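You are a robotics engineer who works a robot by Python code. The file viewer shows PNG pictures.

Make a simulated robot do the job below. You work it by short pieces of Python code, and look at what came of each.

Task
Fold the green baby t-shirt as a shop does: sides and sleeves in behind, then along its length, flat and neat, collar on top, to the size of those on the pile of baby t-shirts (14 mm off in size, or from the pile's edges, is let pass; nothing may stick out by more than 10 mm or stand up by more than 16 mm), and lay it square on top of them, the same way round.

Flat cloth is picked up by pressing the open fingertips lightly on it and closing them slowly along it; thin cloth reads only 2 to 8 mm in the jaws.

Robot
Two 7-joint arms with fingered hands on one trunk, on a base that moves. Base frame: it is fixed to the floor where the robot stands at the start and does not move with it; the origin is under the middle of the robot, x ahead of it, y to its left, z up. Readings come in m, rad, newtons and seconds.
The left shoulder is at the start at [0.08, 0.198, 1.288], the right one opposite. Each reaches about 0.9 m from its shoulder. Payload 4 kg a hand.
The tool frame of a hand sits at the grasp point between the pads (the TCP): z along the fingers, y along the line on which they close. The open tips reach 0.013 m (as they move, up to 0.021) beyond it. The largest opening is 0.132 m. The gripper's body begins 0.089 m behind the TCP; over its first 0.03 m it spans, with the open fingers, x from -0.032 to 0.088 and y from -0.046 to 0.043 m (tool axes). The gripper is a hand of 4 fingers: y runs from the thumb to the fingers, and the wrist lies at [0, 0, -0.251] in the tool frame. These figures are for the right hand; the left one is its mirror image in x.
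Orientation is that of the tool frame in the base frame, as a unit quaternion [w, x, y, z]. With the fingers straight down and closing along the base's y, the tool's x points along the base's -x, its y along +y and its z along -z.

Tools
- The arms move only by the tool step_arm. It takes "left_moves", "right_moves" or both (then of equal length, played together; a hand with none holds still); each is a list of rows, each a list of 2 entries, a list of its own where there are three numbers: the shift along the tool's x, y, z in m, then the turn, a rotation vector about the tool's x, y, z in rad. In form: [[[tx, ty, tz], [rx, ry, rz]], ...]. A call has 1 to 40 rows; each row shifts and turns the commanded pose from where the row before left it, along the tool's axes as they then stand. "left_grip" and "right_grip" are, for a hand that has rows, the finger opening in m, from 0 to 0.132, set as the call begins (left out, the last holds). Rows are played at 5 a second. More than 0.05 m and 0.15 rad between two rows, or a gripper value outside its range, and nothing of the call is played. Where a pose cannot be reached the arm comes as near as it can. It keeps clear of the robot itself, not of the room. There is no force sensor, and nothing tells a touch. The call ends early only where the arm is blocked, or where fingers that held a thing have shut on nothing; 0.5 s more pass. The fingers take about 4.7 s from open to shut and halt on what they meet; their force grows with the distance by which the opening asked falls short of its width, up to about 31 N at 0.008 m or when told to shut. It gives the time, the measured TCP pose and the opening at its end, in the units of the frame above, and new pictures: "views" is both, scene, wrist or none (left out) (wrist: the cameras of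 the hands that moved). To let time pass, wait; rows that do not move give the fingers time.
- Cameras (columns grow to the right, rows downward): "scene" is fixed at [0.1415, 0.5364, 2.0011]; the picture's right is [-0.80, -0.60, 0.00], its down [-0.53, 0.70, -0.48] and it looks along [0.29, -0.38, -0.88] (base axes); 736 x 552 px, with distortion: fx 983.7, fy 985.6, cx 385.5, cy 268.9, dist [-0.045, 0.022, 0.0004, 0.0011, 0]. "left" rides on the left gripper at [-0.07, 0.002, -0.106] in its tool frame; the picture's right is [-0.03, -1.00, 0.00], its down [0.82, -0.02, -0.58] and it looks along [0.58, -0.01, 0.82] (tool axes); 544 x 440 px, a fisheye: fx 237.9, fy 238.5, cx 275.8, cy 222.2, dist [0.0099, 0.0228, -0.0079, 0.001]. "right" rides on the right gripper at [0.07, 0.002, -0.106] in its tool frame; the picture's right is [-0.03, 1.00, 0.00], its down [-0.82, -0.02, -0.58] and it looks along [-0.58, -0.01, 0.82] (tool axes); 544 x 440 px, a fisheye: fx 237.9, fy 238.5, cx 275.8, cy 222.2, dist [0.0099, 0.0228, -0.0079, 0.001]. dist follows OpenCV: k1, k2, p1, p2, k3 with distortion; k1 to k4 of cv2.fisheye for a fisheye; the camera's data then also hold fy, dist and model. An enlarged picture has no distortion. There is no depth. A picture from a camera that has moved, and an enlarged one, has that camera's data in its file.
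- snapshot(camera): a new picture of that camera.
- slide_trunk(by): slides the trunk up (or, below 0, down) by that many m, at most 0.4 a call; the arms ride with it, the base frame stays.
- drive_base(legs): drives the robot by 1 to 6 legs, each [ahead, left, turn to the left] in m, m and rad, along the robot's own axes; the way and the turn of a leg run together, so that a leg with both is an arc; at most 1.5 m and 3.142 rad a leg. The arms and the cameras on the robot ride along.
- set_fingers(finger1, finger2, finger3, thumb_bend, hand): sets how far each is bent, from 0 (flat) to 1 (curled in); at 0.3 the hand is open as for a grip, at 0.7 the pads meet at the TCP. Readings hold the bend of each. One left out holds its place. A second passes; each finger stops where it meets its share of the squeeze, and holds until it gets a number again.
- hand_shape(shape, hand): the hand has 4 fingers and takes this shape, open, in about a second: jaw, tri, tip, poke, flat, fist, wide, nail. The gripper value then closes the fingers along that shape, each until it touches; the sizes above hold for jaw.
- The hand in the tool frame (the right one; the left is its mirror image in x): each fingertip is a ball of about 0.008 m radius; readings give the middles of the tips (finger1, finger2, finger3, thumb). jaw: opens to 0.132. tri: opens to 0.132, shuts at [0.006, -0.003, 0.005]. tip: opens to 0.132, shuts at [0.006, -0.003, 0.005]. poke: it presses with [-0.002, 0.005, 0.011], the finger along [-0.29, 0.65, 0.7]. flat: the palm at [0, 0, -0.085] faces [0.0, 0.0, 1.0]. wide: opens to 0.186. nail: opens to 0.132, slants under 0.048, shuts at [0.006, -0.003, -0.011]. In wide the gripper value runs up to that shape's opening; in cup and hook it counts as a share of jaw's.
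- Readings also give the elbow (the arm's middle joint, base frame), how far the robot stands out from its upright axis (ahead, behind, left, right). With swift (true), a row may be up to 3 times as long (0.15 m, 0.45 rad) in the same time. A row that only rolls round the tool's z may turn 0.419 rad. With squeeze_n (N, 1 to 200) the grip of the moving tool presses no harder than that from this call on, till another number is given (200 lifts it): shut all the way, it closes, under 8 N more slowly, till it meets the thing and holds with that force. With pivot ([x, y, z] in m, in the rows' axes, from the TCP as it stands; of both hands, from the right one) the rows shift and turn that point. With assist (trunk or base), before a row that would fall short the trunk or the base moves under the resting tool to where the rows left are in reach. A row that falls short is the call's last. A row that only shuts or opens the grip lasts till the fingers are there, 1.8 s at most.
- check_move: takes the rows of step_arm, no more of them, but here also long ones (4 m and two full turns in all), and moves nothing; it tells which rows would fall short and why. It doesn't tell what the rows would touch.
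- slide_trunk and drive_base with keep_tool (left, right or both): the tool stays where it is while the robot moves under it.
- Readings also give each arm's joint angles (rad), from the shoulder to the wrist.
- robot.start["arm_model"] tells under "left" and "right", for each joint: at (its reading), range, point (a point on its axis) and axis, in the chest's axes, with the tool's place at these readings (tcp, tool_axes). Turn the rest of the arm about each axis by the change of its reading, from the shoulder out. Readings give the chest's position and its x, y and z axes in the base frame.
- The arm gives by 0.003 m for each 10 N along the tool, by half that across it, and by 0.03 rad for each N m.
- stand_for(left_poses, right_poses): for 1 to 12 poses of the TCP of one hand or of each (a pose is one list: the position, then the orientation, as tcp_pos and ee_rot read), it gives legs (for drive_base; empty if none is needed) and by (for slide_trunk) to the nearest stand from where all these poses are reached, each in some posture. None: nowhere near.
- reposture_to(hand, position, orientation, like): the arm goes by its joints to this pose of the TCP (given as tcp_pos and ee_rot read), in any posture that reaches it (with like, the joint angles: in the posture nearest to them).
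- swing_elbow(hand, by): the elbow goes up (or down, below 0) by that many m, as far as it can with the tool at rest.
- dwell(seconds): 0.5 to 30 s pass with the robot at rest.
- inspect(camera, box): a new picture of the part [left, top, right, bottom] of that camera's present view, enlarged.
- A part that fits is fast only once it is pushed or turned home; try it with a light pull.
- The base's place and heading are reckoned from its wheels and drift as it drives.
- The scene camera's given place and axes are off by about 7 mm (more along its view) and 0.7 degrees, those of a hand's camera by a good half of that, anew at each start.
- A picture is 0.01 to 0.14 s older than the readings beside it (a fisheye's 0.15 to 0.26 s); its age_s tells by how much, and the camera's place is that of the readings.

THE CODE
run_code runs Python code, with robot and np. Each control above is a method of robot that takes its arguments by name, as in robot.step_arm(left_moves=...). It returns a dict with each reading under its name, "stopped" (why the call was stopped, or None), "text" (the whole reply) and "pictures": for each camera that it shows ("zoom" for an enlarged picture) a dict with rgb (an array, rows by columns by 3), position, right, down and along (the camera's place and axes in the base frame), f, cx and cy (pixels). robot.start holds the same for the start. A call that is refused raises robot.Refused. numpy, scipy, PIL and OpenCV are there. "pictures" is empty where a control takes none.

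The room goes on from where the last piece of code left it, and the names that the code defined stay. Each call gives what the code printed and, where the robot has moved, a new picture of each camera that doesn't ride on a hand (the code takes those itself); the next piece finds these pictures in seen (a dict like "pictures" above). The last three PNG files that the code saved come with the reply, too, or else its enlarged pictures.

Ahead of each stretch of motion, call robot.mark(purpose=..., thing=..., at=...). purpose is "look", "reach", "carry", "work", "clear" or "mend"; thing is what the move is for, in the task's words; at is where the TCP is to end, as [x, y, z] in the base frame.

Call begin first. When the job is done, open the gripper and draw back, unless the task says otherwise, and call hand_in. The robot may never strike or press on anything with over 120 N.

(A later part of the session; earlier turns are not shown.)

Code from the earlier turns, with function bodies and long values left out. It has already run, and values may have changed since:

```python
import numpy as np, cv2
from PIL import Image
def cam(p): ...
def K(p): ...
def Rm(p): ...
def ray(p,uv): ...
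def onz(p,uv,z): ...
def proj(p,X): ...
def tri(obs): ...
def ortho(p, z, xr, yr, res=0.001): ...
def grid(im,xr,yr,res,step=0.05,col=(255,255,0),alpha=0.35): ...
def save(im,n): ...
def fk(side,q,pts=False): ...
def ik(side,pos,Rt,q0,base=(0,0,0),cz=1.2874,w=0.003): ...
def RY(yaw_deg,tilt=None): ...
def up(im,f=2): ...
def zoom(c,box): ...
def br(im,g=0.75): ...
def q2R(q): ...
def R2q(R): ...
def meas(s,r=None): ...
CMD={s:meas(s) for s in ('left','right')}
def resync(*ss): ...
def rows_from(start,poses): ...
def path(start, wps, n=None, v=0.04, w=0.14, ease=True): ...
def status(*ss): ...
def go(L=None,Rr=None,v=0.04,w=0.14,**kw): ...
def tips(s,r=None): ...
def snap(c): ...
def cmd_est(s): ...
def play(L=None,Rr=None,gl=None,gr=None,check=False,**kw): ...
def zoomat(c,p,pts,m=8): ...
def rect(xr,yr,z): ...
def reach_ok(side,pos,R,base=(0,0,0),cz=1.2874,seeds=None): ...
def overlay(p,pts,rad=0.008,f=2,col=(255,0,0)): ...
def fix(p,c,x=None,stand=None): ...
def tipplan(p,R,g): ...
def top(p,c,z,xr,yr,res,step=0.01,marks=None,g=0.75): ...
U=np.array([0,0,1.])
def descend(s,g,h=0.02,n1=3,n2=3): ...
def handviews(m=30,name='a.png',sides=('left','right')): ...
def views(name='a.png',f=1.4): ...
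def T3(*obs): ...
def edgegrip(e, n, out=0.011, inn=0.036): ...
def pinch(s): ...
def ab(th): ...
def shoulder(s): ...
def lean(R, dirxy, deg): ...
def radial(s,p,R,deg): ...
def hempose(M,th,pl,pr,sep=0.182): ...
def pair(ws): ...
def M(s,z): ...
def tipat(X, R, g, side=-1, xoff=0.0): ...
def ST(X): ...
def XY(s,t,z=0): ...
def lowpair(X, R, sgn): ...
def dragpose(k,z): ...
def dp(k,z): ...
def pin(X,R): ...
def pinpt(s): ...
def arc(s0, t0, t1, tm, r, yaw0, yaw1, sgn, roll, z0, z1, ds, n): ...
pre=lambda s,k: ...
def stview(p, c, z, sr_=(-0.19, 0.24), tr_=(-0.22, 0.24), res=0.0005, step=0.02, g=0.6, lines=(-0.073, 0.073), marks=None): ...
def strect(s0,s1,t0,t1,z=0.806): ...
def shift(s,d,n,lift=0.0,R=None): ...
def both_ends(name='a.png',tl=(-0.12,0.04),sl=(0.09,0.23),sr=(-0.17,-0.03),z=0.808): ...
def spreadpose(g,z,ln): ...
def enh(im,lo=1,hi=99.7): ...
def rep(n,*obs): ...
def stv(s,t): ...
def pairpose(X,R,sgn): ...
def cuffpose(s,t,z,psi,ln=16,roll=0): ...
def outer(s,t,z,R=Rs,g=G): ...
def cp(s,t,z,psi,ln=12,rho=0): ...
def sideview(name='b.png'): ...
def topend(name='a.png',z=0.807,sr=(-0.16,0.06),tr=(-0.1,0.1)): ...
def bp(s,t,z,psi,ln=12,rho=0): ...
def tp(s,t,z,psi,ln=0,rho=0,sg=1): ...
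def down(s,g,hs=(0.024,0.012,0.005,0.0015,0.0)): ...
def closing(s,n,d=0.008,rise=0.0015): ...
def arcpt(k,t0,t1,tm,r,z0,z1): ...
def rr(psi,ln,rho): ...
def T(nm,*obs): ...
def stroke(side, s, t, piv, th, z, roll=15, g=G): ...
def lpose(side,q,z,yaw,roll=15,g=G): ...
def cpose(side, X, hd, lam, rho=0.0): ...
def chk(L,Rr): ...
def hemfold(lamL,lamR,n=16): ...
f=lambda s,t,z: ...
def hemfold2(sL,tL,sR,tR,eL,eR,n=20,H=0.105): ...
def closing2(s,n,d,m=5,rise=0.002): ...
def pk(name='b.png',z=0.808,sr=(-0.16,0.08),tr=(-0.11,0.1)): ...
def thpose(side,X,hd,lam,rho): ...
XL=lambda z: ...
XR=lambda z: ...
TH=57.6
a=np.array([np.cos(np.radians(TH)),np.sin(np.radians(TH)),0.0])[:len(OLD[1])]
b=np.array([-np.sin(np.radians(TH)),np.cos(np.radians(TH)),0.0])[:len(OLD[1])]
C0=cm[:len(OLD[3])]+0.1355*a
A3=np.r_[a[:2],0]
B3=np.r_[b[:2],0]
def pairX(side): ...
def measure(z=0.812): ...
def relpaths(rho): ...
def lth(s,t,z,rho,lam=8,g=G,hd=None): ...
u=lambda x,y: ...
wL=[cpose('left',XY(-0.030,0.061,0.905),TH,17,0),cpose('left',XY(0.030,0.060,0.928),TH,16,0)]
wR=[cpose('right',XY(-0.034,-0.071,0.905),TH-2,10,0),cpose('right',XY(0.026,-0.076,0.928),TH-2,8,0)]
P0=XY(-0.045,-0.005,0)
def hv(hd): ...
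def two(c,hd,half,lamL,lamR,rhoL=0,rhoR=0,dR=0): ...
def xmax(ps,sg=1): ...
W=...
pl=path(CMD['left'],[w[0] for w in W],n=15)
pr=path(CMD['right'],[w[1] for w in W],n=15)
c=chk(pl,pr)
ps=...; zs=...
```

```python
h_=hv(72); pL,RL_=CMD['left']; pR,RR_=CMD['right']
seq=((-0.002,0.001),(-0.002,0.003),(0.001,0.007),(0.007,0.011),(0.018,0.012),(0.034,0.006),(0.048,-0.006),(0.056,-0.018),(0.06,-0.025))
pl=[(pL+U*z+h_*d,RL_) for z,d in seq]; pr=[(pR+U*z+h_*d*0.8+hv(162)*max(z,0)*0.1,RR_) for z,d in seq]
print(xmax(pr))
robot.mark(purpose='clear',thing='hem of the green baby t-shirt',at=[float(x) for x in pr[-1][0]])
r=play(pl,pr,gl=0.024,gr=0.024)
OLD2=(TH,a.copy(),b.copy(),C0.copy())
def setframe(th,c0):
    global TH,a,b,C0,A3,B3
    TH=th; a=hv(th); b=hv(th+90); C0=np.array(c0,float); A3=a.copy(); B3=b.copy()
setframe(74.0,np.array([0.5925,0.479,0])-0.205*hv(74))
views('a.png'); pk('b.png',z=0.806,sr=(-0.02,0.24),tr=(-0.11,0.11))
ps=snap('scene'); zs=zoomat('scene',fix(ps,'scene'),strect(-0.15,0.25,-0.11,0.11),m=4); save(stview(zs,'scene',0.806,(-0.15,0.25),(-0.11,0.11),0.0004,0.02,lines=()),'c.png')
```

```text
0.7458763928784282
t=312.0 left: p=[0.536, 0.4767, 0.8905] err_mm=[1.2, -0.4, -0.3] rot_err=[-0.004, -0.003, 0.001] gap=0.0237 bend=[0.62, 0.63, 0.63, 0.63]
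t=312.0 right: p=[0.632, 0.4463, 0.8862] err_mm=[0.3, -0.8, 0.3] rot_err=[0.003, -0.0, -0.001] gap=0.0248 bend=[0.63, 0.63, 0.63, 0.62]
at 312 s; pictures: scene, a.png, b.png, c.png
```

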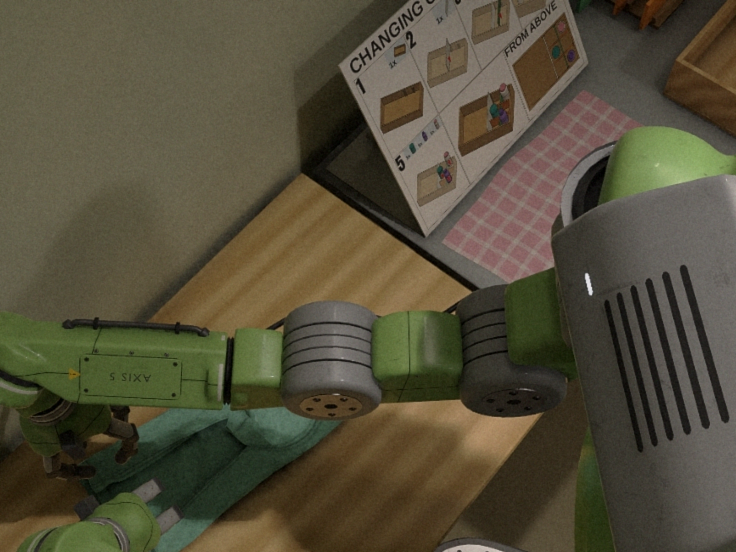

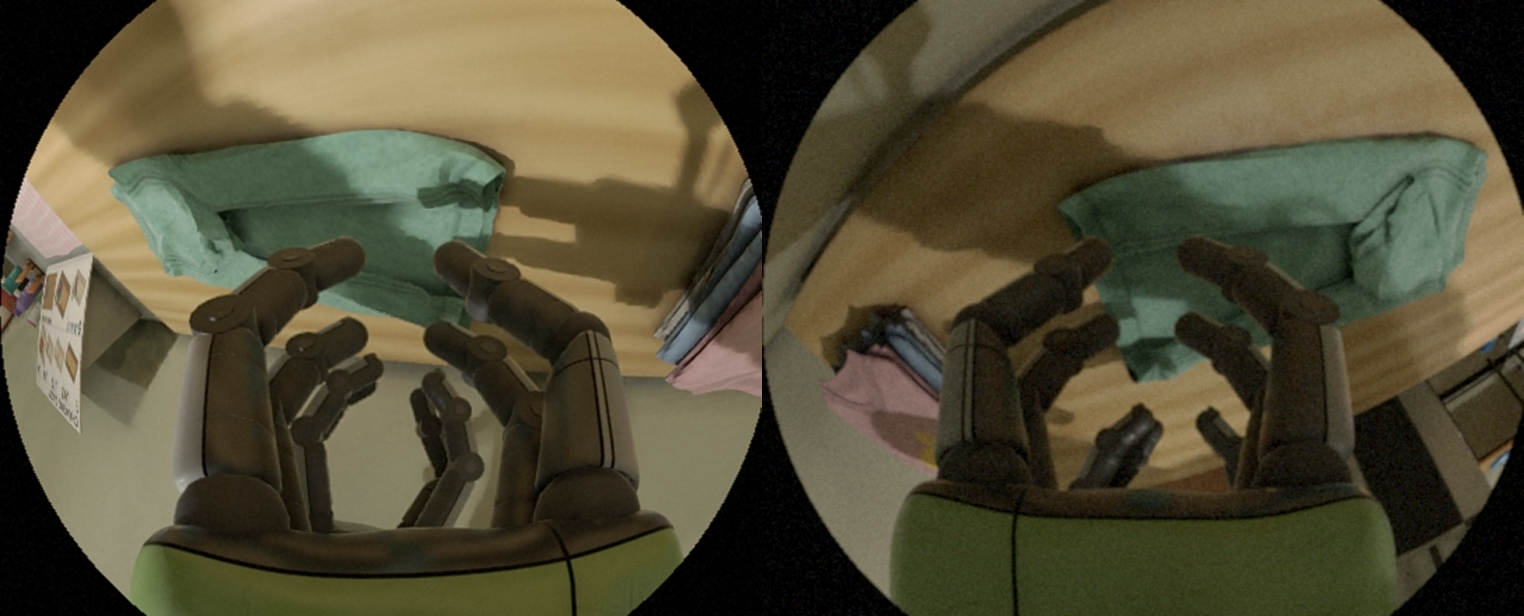

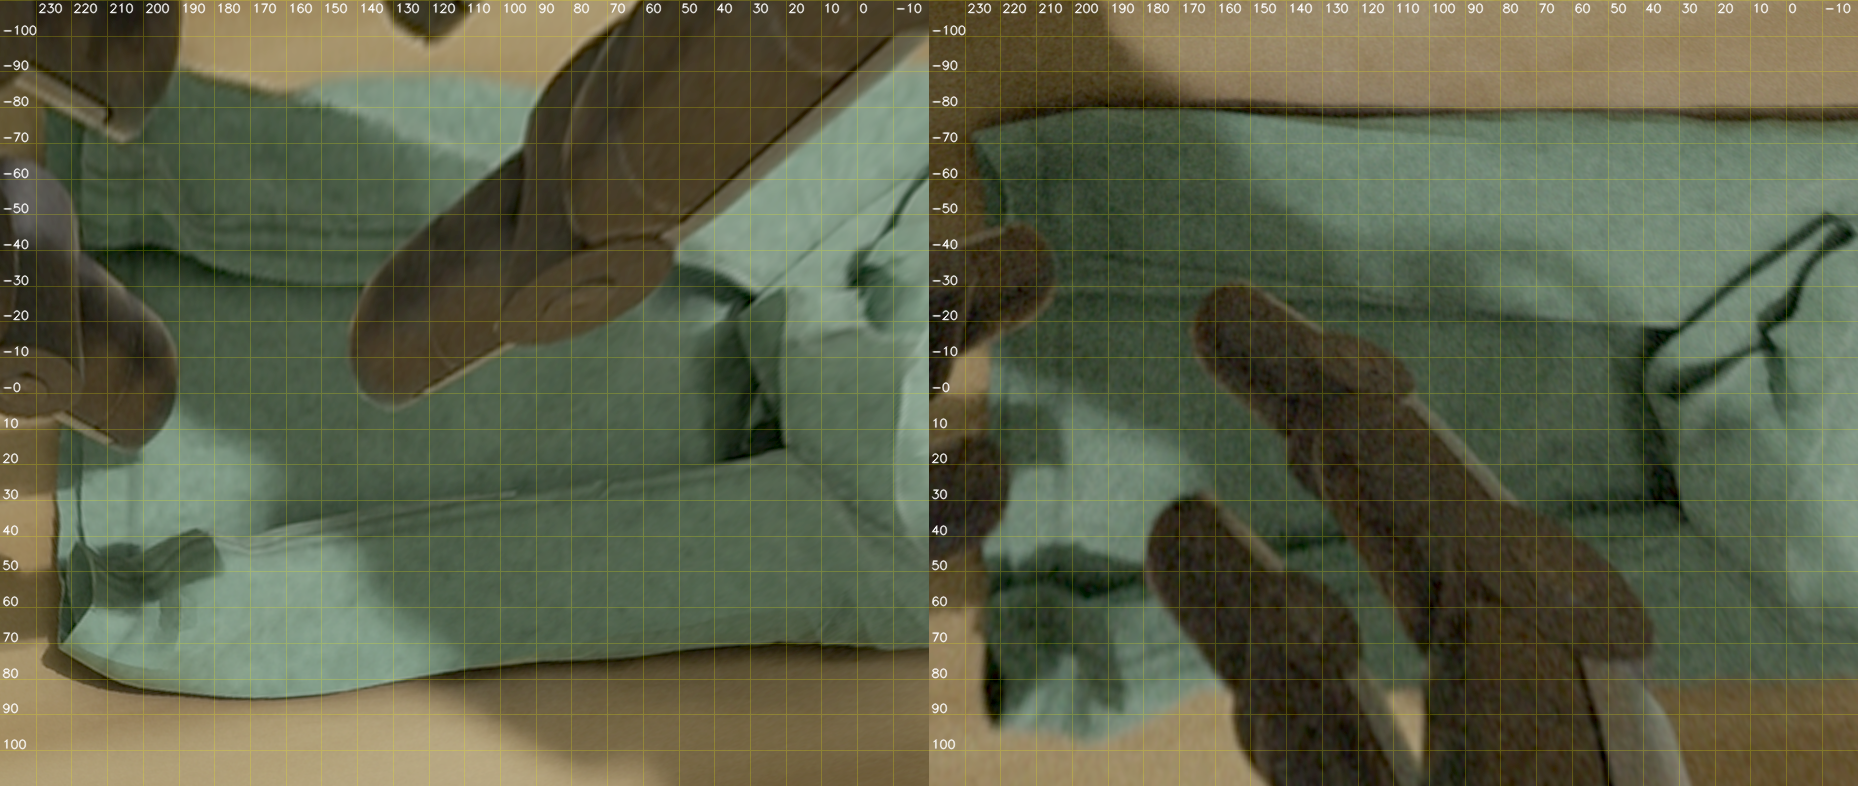

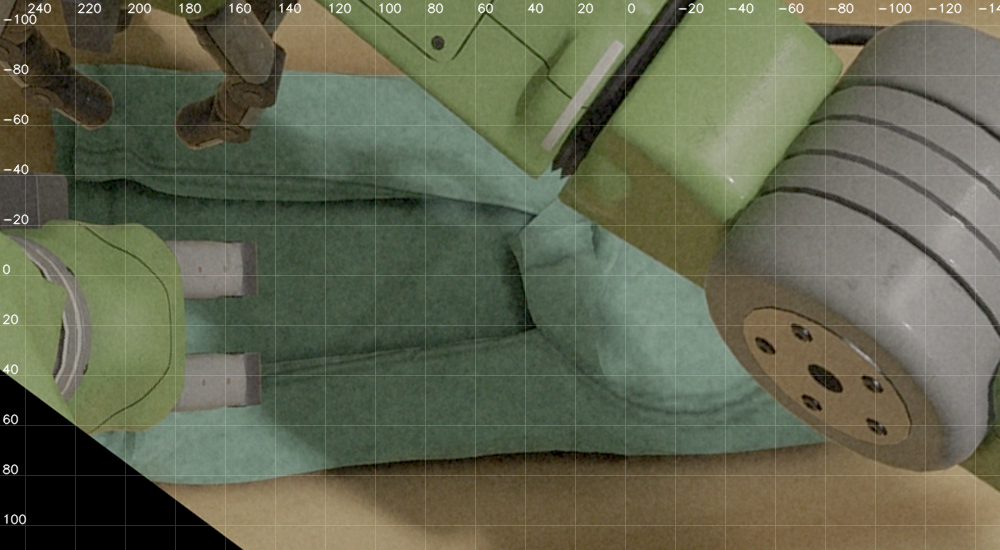

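```python
Z={}
bl=np.array([XY(s,t,z) for s in (0.15,0.235) for t in (0.02,0.095) for z in (0.802,0.825)]); br_=np.array([XY(s,t,z) for s in (0.15,0.235) for t in (-0.09,-0.015) for z in (0.802,0.825)])
ims=[]
for nm,bx in (('n',bl),('f',br_)):
    row=[]
    for c in ('left','right'):
        p_=snap(c); Z[nm+c]=zoomat(c,fix(p_,c),bx,m=2); row.append(cv2.resize(br(Z[nm+c]['rgb'],0.5),(816,816),interpolation=cv2.INTER_CUBIC))
    save(np.hstack(row),'a.png' if nm=='n' else 'b.png')
ps=snap('scene'); Z['s']=zoomat('scene',fix(ps,'scene'),br_,m=2); save(br(Z['s']['rgb'],0.5),'c.png')
```

```text
at 312 s; pictures: a.png, b.png, c.png
```

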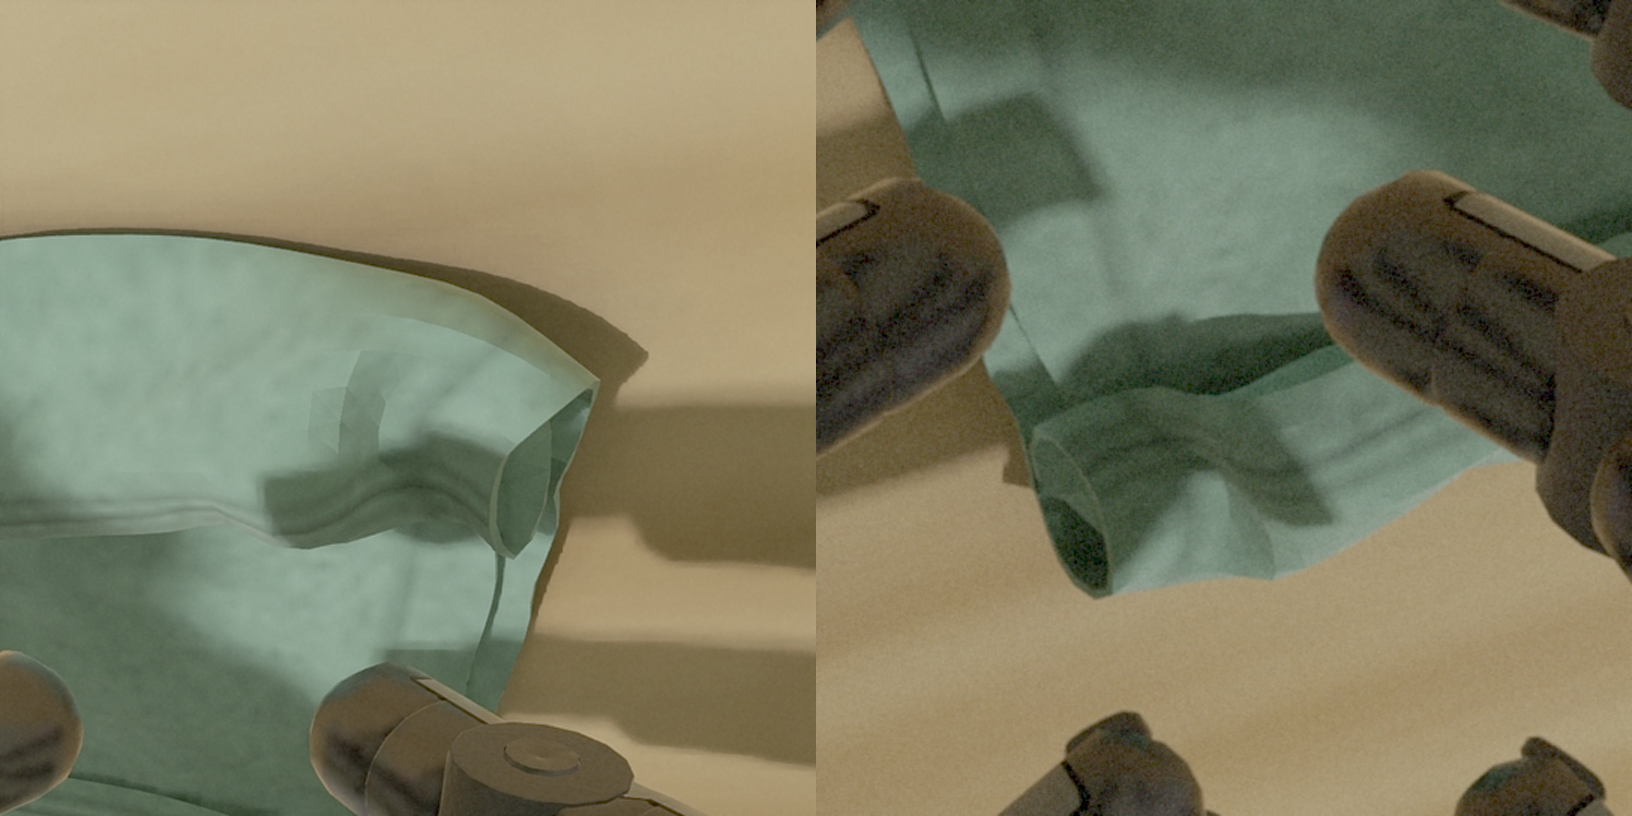

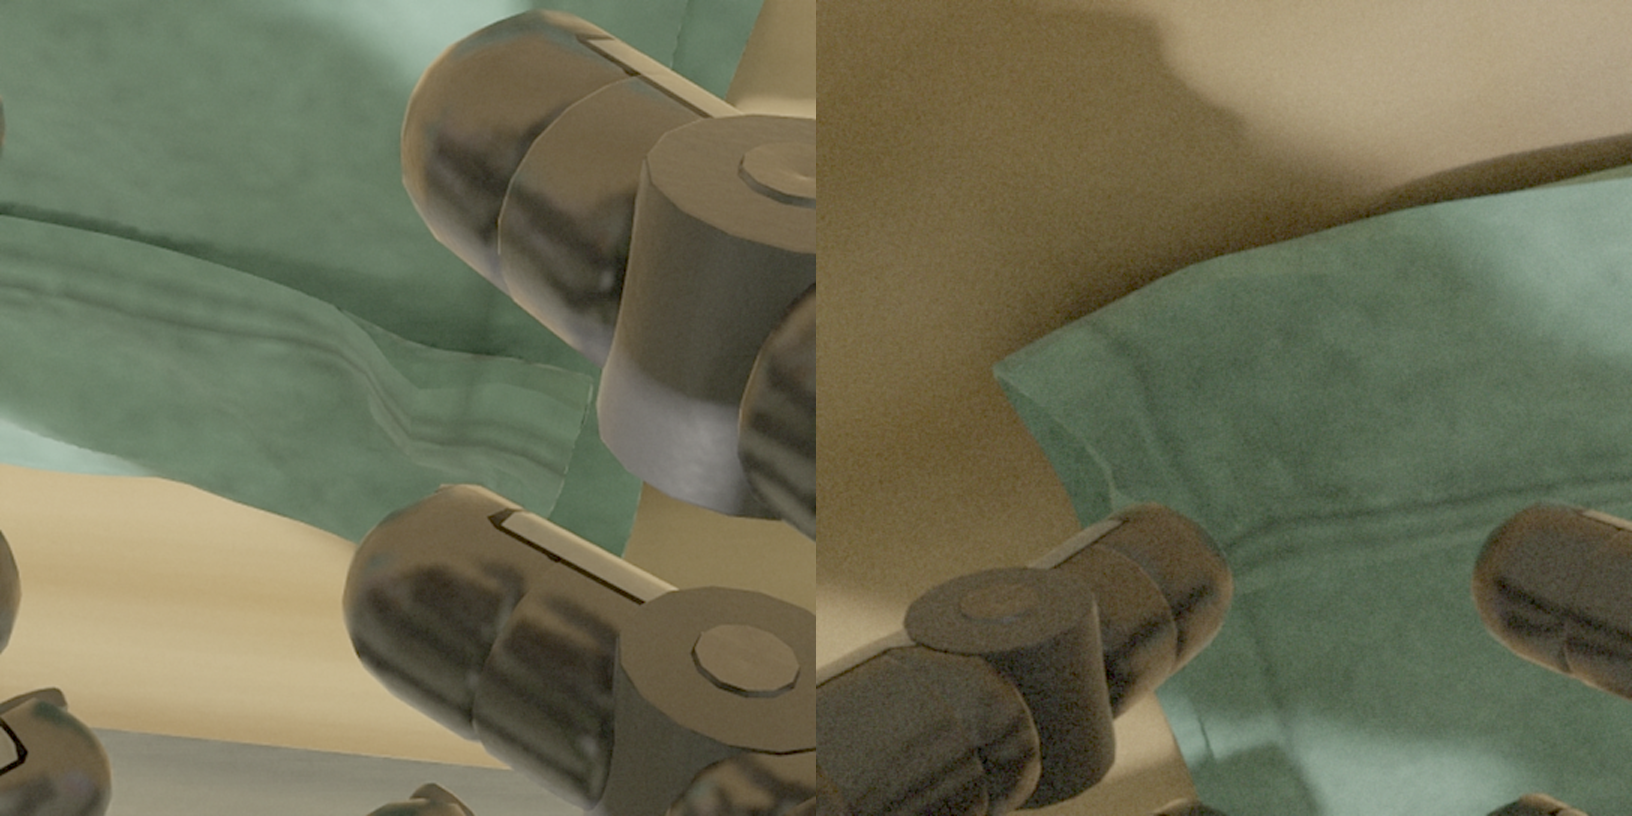

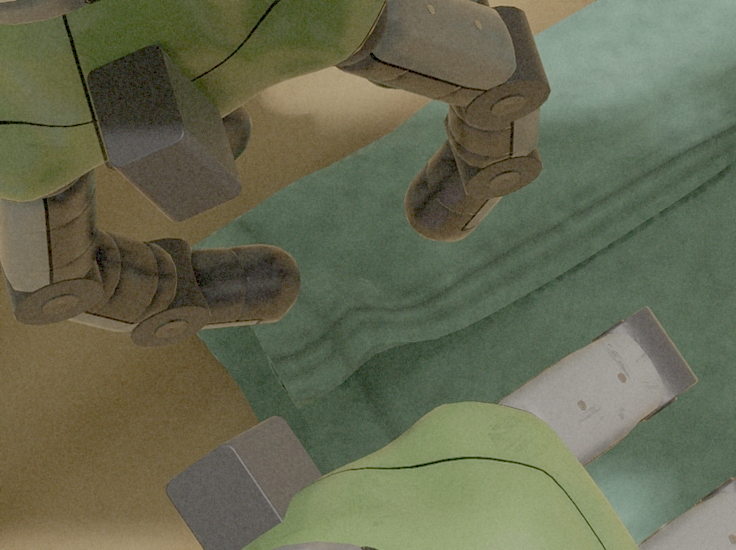

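```python
qq={k:fix(Z[k],'scene' if k=='s' else k[1:]) for k in Z}; u=lambda x,y: np.array([x,y])/1.5
T('near fold corner',(qq['nleft'],u(598,381)),(qq['nright'],u(1100-816,597)))
T('near flap corner',(qq['nleft'],u(513,556)),(qq['nright'],u(1036-816,432)))
T('near flap top',(qq['nleft'],u(503,462)),(qq['nright'],u(1098-816,505)))
T('near edge bump',(qq['nleft'],u(300,548)),(qq['nright'],u(1225-816,397)))
T('far flap corner',(qq['fleft'],u(590,377)),(qq['s'],np.array((298,407))))
T('far flap edge',(qq['fleft'],u(335,307)),(qq['s'],np.array((420,342))))
T('far flap hem',(qq['fright'],u(1110-816,470)),(qq['s'],np.array((256,330))))
for z in (0.805,0.81,0.815): print(z,ST(onz(qq['fright'],u(995-816,368),z)),ST(onz(qq['fright'],u(1080-816,525),z)),ST(onz(qq['s'],np.array((200,333)),z)))
```

```text
near fold corner [0.22  0.079] 0.8195 [0.002 0.002]
near flap corner [0.218 0.049] 0.8155 [0. 0.]
near flap top [0.214 0.064] 0.8162 [0.001 0.001]
near edge bump [0.19  0.047] 0.8186 [0.003 0.003]
far flap corner [ 0.218 -0.036] 0.8111 [0.001 0.001]
far flap edge [ 0.188 -0.032] 0.8113 [0.003 0.003]
far flap hem [ 0.217 -0.056] 0.8117 [0.002 0.002]
0.805 [[ 0.227 -0.072]] [[ 0.225 -0.046]] [[ 0.229 -0.066]]
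0.81 [[ 0.226 -0.074]] [[ 0.223 -0.048]] [[ 0.229 -0.064]]
0.815 [[ 0.224 -0.075]] [[ 0.222 -0.05 ]] [[ 0.228 -0.062]]
at 312 s; pictures: none, as the robot has not moved
```

```python
sq=((0,0.827,0.824),(0.03,0.821,0.818),(0.15,0.8178,0.8152),(0.38,0.8165,0.8146),(0.62,0.8155,0.8143),(0.85,0.8148,0.8142),(1,0.8145,0.814),(1,0.8108,0.8108),(1,0.8108,0.8108),(1,0.820,0.820),(1,0.836,0.836))
pl=[cpose('left',XY(0.184,0.077-0.023*k_,zl_),TH-2,19) for k_,zl_,zr_ in sq]; pr=[cpose('right',XY(0.184,-0.072+0.017*k_,zr_),TH-6,5) for k_,zl_,zr_ in sq]
pl=path(CMD['left'],[pl[0]],n=5)+pl[1:]+[cpose('left',XY(0.195,0.056,0.85),TH-2,19),cpose('left',XY(0.205,0.057,0.853),TH-2,19)]
pr=path(CMD['right'],[pr[0]],n=5)+pr[1:]+[cpose('right',XY(0.195,-0.056,0.85),TH-6,5),cpose('right',XY(0.205,-0.057,0.853),TH-6,5)]
c=chk(pl,pr); print(c,xmax(pr))
if c.startswith('every') and xmax(pr)<0.75:
    robot.mark(purpose='mend',thing='side flaps of the green baby t-shirt',at=[float(x) for x in pr[-5][0]])
    r=play(pl,pr)
    views('a.png'); pk('b.png',z=0.807,sr=(-0.02,0.24),tr=(-0.11,0.11))
    ps=snap('scene'); zs=zoomat('scene',fix(ps,'scene'),strect(-0.15,0.25,-0.11,0.11),m=4); save(stview(zs,'scene',0.806,(-0.15,0.25),(-0.11,0.11),0.0004,0.02,lines=()),'c.png')
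```

```text
every row is in reach 0.7422703285454147
t=316.0 left: p=[0.5538, 0.4893, 0.8633] err_mm=[1.5, -0.7, -0.3] rot_err=[-0.003, -0.002, 0.0] gap=0.0237 bend=[0.62, 0.63, 0.63, 0.63]
t=316.0 right: p=[0.6303, 0.4688, 0.8601] err_mm=[-0.8, -1.0, 0.6] rot_err=[-0.005, -0.003, 0.002] gap=0.0248 bend=[0.63, 0.63, 0.63, 0.62]
at 316 s; pictures: scene, a.png, b.png, c.png
```

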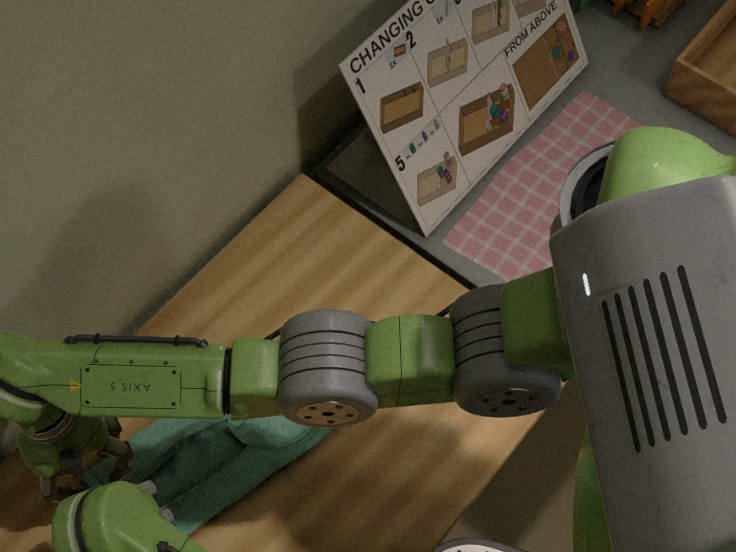

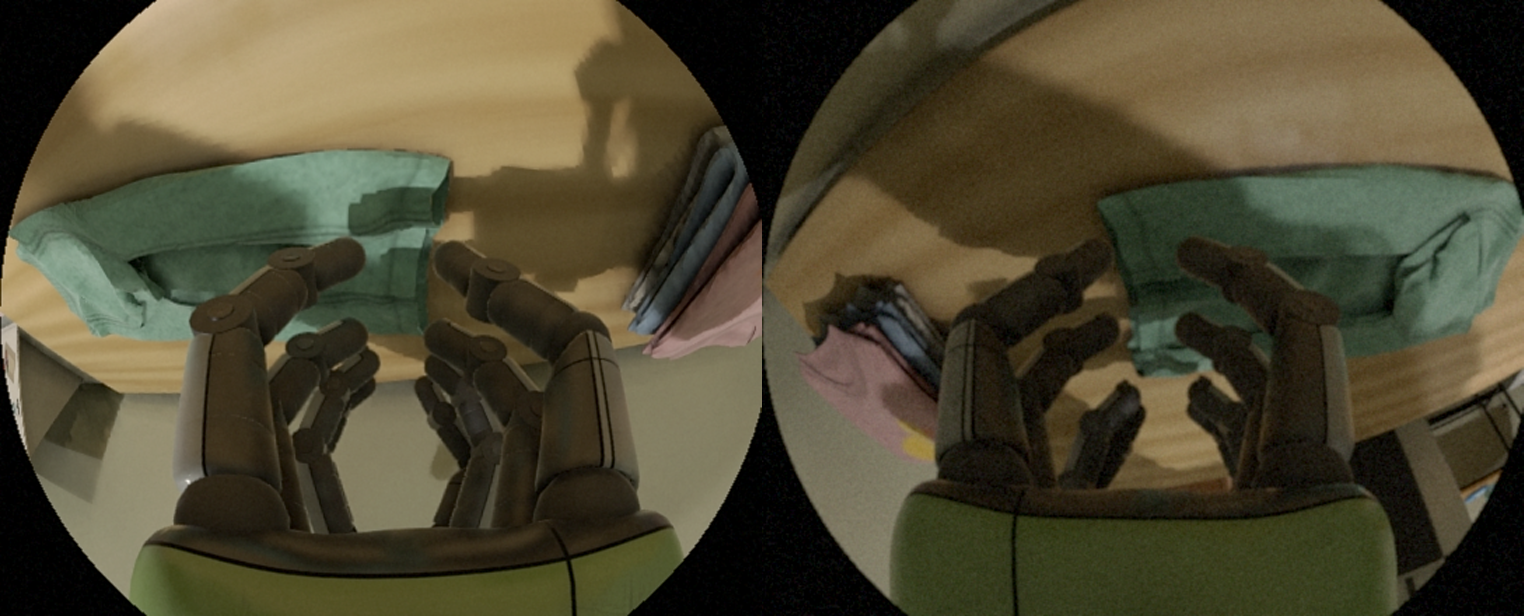

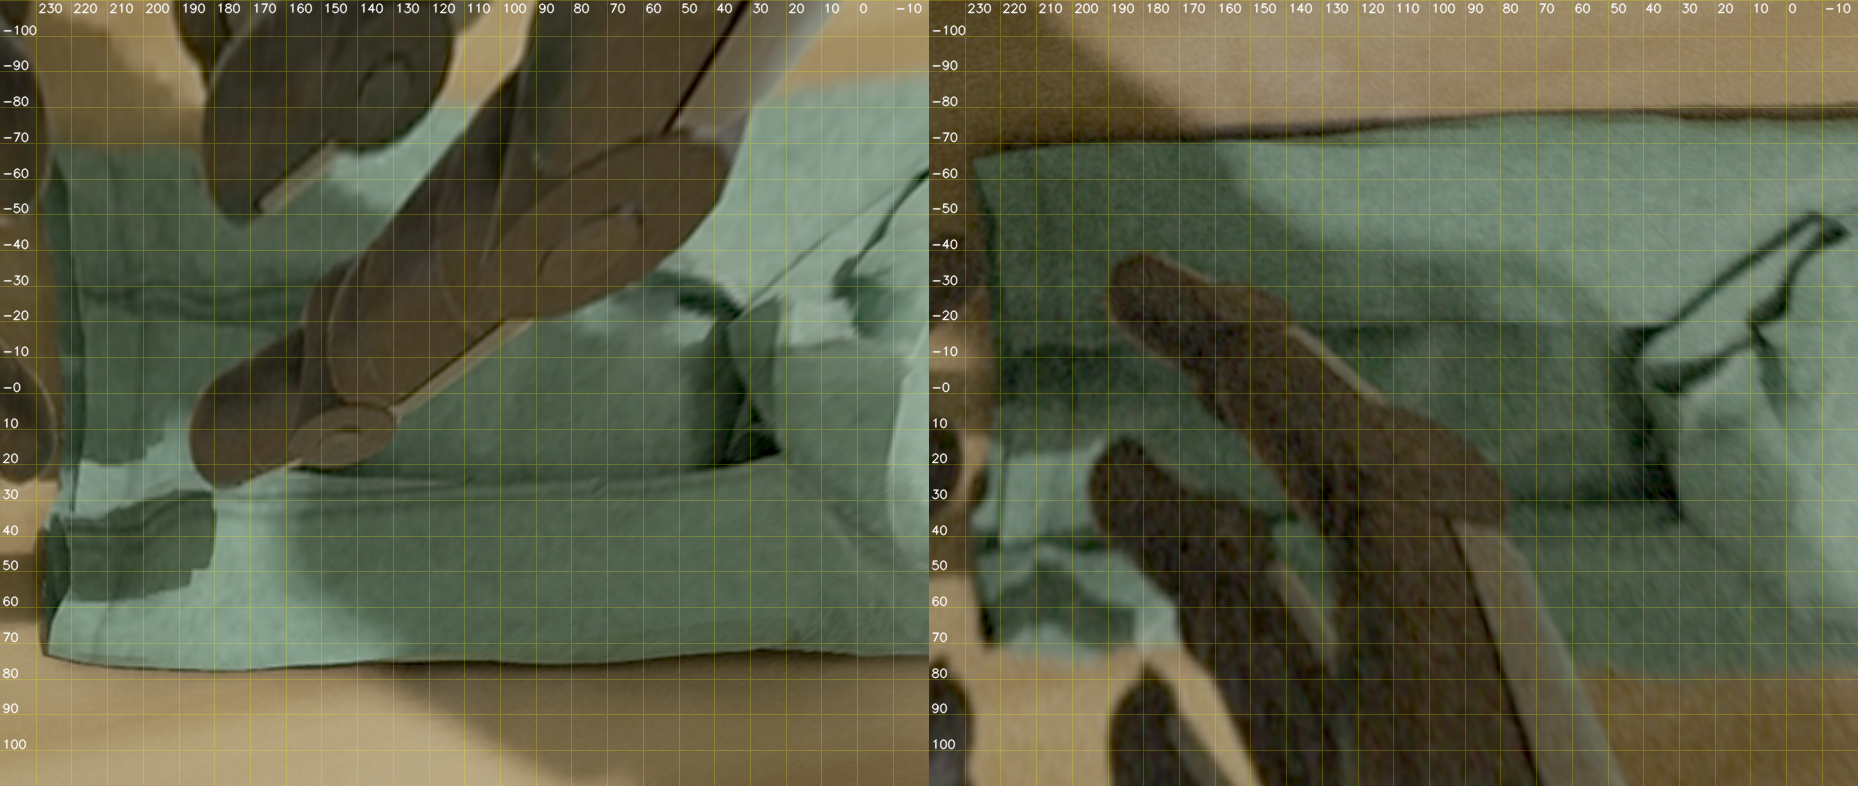

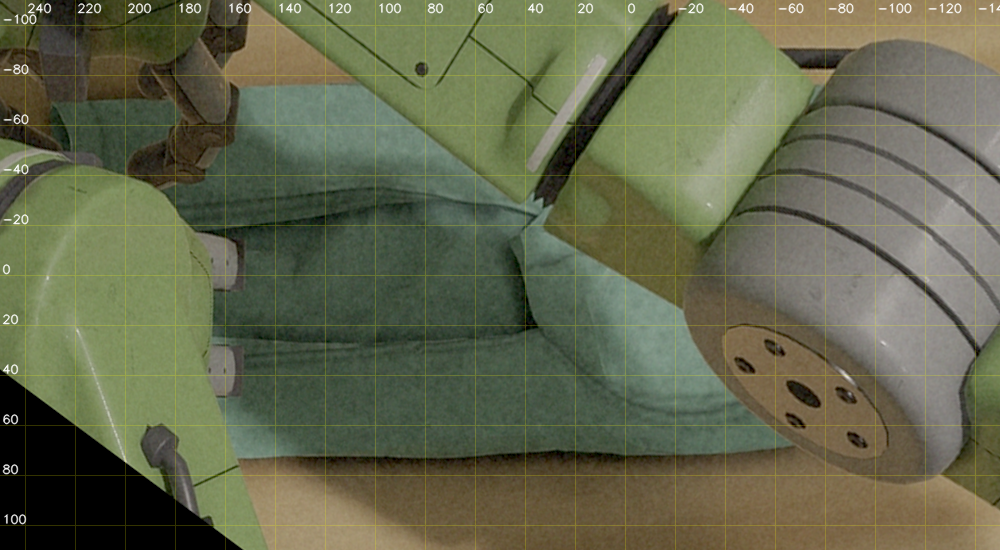

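```python
import inspect
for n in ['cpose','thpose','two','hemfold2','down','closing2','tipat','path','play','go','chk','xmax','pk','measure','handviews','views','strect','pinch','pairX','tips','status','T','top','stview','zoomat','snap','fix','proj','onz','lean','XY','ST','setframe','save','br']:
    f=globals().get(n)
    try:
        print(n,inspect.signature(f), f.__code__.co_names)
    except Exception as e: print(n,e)
status()
print(tips('left'),tips('right'))
pk('a',0.812,(0.10,0.27),(-0.11,0.11))
```

```text
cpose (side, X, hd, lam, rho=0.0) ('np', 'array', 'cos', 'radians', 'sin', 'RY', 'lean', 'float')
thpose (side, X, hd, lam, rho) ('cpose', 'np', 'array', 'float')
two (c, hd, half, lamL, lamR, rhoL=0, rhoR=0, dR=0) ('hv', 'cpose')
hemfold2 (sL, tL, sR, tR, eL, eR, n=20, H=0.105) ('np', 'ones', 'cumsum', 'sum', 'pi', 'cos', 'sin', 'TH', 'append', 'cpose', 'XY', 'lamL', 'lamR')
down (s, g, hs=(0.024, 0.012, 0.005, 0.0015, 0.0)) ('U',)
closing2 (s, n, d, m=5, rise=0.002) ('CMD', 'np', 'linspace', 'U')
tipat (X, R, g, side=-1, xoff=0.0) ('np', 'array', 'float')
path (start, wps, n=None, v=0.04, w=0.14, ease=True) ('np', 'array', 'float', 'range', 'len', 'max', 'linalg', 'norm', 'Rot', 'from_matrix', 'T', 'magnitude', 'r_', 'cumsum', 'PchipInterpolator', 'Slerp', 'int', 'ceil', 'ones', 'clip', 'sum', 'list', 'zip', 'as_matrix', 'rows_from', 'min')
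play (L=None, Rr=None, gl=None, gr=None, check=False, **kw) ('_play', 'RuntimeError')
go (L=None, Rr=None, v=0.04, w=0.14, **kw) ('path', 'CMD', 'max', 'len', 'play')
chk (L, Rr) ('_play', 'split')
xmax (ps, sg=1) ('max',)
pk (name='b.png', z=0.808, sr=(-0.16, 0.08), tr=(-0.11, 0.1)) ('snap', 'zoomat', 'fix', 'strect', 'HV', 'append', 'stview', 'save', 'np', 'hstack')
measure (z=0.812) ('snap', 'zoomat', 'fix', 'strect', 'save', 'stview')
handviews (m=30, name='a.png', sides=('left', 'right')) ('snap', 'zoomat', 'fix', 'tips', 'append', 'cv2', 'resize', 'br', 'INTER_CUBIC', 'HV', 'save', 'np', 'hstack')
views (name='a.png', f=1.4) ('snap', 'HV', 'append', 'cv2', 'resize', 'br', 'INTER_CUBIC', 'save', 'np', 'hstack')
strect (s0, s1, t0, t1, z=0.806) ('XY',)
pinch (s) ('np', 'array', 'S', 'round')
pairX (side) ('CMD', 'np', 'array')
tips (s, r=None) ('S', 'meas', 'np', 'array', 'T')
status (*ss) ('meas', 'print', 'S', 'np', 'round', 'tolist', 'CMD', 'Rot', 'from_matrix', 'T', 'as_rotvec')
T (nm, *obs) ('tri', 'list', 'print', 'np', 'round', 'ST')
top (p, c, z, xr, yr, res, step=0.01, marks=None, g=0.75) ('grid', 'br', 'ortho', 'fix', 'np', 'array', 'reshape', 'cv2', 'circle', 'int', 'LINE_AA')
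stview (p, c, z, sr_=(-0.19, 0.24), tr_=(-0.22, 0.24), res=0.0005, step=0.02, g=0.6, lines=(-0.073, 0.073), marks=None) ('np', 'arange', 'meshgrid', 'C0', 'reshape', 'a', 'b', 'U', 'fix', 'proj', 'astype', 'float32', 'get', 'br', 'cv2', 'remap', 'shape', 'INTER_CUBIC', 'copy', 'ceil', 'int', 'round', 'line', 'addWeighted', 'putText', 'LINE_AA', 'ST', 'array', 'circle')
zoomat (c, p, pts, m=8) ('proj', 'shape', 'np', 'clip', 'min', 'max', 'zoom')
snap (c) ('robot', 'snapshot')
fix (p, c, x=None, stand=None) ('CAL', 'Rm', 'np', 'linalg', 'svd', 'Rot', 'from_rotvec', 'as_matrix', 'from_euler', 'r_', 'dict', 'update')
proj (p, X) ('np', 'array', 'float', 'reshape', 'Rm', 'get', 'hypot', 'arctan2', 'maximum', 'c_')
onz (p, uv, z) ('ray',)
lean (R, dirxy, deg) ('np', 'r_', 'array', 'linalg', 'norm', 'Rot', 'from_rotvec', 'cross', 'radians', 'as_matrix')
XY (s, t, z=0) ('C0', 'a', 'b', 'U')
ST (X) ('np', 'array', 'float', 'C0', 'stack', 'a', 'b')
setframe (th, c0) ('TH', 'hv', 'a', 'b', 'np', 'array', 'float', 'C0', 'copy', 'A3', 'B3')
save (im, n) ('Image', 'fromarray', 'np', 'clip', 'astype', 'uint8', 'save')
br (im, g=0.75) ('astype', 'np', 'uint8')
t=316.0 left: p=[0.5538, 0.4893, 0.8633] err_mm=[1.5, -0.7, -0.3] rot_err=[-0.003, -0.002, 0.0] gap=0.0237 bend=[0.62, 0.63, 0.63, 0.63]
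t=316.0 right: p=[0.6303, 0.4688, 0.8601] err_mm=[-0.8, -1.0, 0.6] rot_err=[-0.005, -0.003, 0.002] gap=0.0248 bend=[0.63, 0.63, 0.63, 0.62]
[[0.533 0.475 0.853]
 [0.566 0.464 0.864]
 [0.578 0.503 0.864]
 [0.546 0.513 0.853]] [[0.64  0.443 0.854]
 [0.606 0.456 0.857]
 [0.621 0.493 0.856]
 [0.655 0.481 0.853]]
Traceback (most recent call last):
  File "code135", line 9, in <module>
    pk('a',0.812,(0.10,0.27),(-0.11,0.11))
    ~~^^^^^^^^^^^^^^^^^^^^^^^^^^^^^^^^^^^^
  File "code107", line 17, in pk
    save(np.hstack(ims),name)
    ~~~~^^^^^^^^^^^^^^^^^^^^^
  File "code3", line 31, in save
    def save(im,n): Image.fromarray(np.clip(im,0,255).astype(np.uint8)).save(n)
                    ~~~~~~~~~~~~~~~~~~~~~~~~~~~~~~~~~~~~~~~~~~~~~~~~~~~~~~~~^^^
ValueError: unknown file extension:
at 316 s; pictures: 834_zoom.png, 836_zoom.png
```

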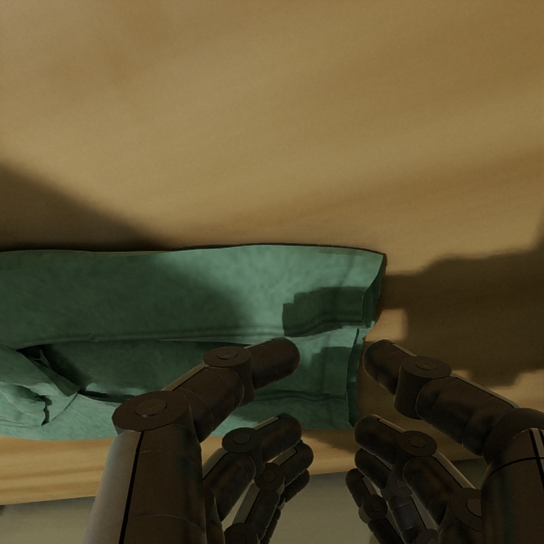

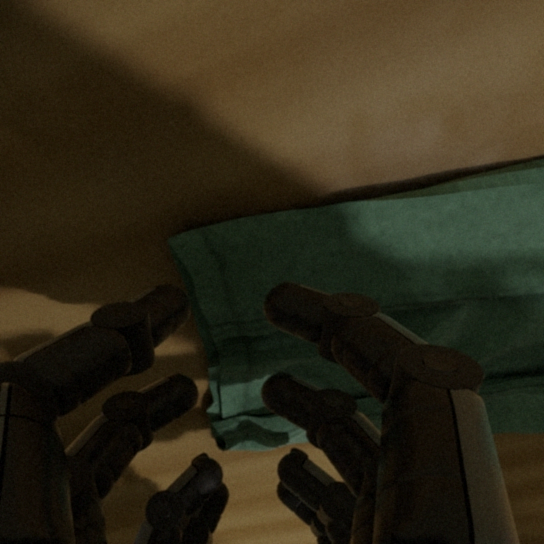

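```python
pk('a.png',0.812,(-0.16,0.27),(-0.11,0.11))
measure(0.812)
sc=snap('scene'); save(sc['rgb'] if 'rgb' in sc else sc['pictures']['scene']['rgb'],'c.png')
print(TH,C0)
for s in ('left','right'): print(s, ST(tips(s)).round(4).tolist(), tips(s)[:,2].round(4))
```

```text
74.0 [0.536 0.282 0.   ]
left [[0.1847, 0.0557], [0.1835, 0.0219], [0.224, 0.0202], [0.2251, 0.0546]] [0.853 0.864 0.864 0.853]
right [[0.1836, -0.0553], [0.187, -0.019], [0.2268, -0.0238], [0.224, -0.0599]] [0.854 0.857 0.856 0.853]
at 316 s; pictures: c.png
```

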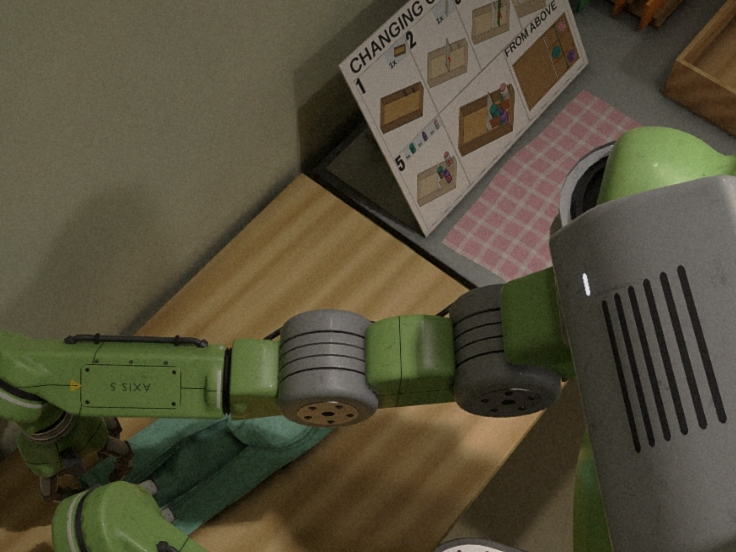

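```python
import os
print(os.getcwd(), [f for f in os.listdir('.') if f.endswith('.png')][:20])
pk('b.png',0.812,(-0.16,0.27),(-0.11,0.11))
```

```text
/workdir/runs/start0 ['a.png', 'c.png', 'scene.png', 'left.png', 'b.png', 'right.png']
at 316 s; pictures: none, as the robot has not moved
```

View /workdir/runs/start0/b.png

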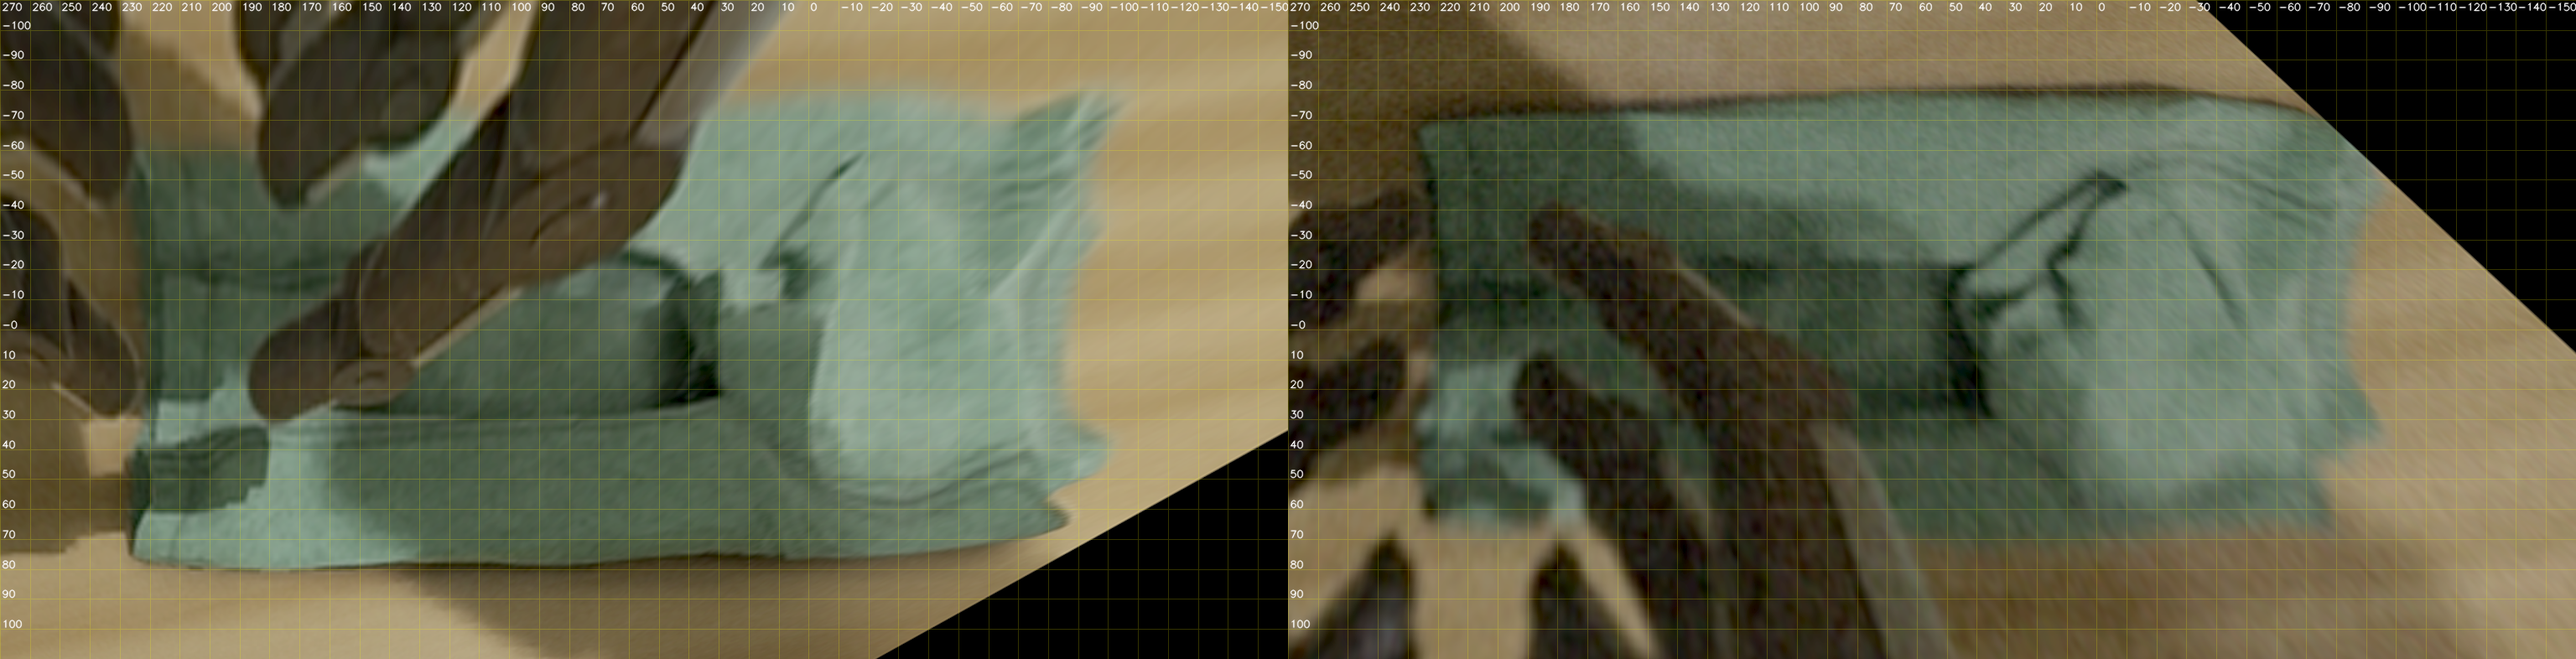

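```python
import time
for f in ['a.png','b.png','c.png']:
    print(f, os.path.getsize(f), time.time()-os.path.getmtime(f), Image.open(f).size)
```

```text
a.png 1804600 24.53379511833191 (3072, 786)
b.png 1812564 11.009958982467651 (3072, 786)
c.png 607550 21.725998878479004 (736, 552)
at 316 s; pictures: none, as the robot has not moved
```

```python
print(down('left',cpose('left',XY(0.216,0.057,0.811),TH,20))[0][0], cpose('left',XY(0.216,0.057,0.811),TH,20)[0])
c2=closing2('left',-A3,0.012); print([ (p-CMD['left'][0]).round(4).tolist() for p,R in c2])
lamL,lamR=21,5
gL=cpose('left',XY(0.216,0.057,0.8112),TH,lamL); gR=cpose('right',XY(0.216,-0.050,0.8105),TH-3,lamR)
L=down('left',gL,(0.028,0.014,0.006,0.002,0.0)); Rr=down('right',gR,(0.028,0.014,0.006,0.002,0.0))
print(chk(L,Rr), xmax(Rr))
import dis
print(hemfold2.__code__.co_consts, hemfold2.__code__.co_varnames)
```

```text
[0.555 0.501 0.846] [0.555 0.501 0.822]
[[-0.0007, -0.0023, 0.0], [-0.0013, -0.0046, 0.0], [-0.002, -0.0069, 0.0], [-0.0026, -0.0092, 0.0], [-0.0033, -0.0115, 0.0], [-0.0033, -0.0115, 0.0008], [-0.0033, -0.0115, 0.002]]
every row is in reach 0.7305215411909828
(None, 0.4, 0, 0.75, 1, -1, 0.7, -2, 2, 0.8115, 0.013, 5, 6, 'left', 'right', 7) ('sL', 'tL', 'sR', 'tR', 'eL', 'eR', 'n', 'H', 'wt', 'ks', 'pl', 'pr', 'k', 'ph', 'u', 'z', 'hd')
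at 316 s; pictures: scene
```

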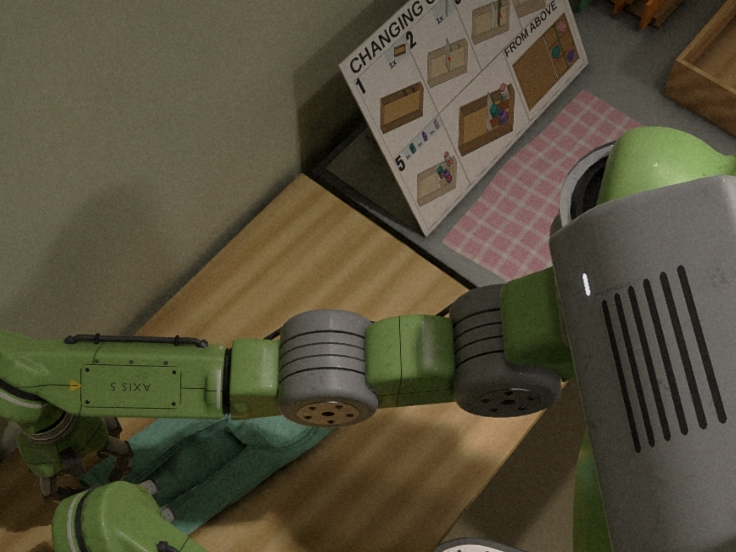

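```python
robot.mark(purpose='reach',thing='hem corners of the green baby t-shirt',at=gL[0].tolist())
play(L,Rr,0.028,0.028)
status()
for s in ('left','right'): print(s, ST(tips(s)).round(4).tolist(), tips(s)[:,2].round(4))
handviews(45)
```

```text
t=317.5 left: p=[0.5573, 0.5006, 0.8238] err_mm=[2.1, -0.5, 1.5] rot_err=[-0.002, -0.003, 0.001] gap=0.0275 bend=[0.61, 0.62, 0.62, 0.61]
t=317.5 right: p=[0.627, 0.4802, 0.8182] err_mm=[-0.1, -1.3, 1.2] rot_err=[-0.005, -0.001, -0.002] gap=0.0288 bend=[0.62, 0.62, 0.62, 0.61]
t=317.5 left: p=[0.5573, 0.5006, 0.8238] err_mm=[2.1, -0.5, 1.5] rot_err=[-0.002, -0.003, 0.001] gap=0.0275 bend=[0.61, 0.62, 0.62, 0.61]
t=317.5 right: p=[0.627, 0.4802, 0.8182] err_mm=[-0.1, -1.3, 1.2] rot_err=[-0.005, -0.001, -0.002] gap=0.0288 bend=[0.62, 0.62, 0.62, 0.61]
left [[0.1938, 0.0542], [0.1937, 0.0212], [0.238, 0.0211], [0.2379, 0.0547]] [0.813 0.825 0.826 0.813]
right [[0.1928, -0.0499], [0.1949, -0.014], [0.2381, -0.0156], [0.237, -0.0527]] [0.811 0.815 0.815 0.811]
at 317 s; pictures: scene, a.png
```

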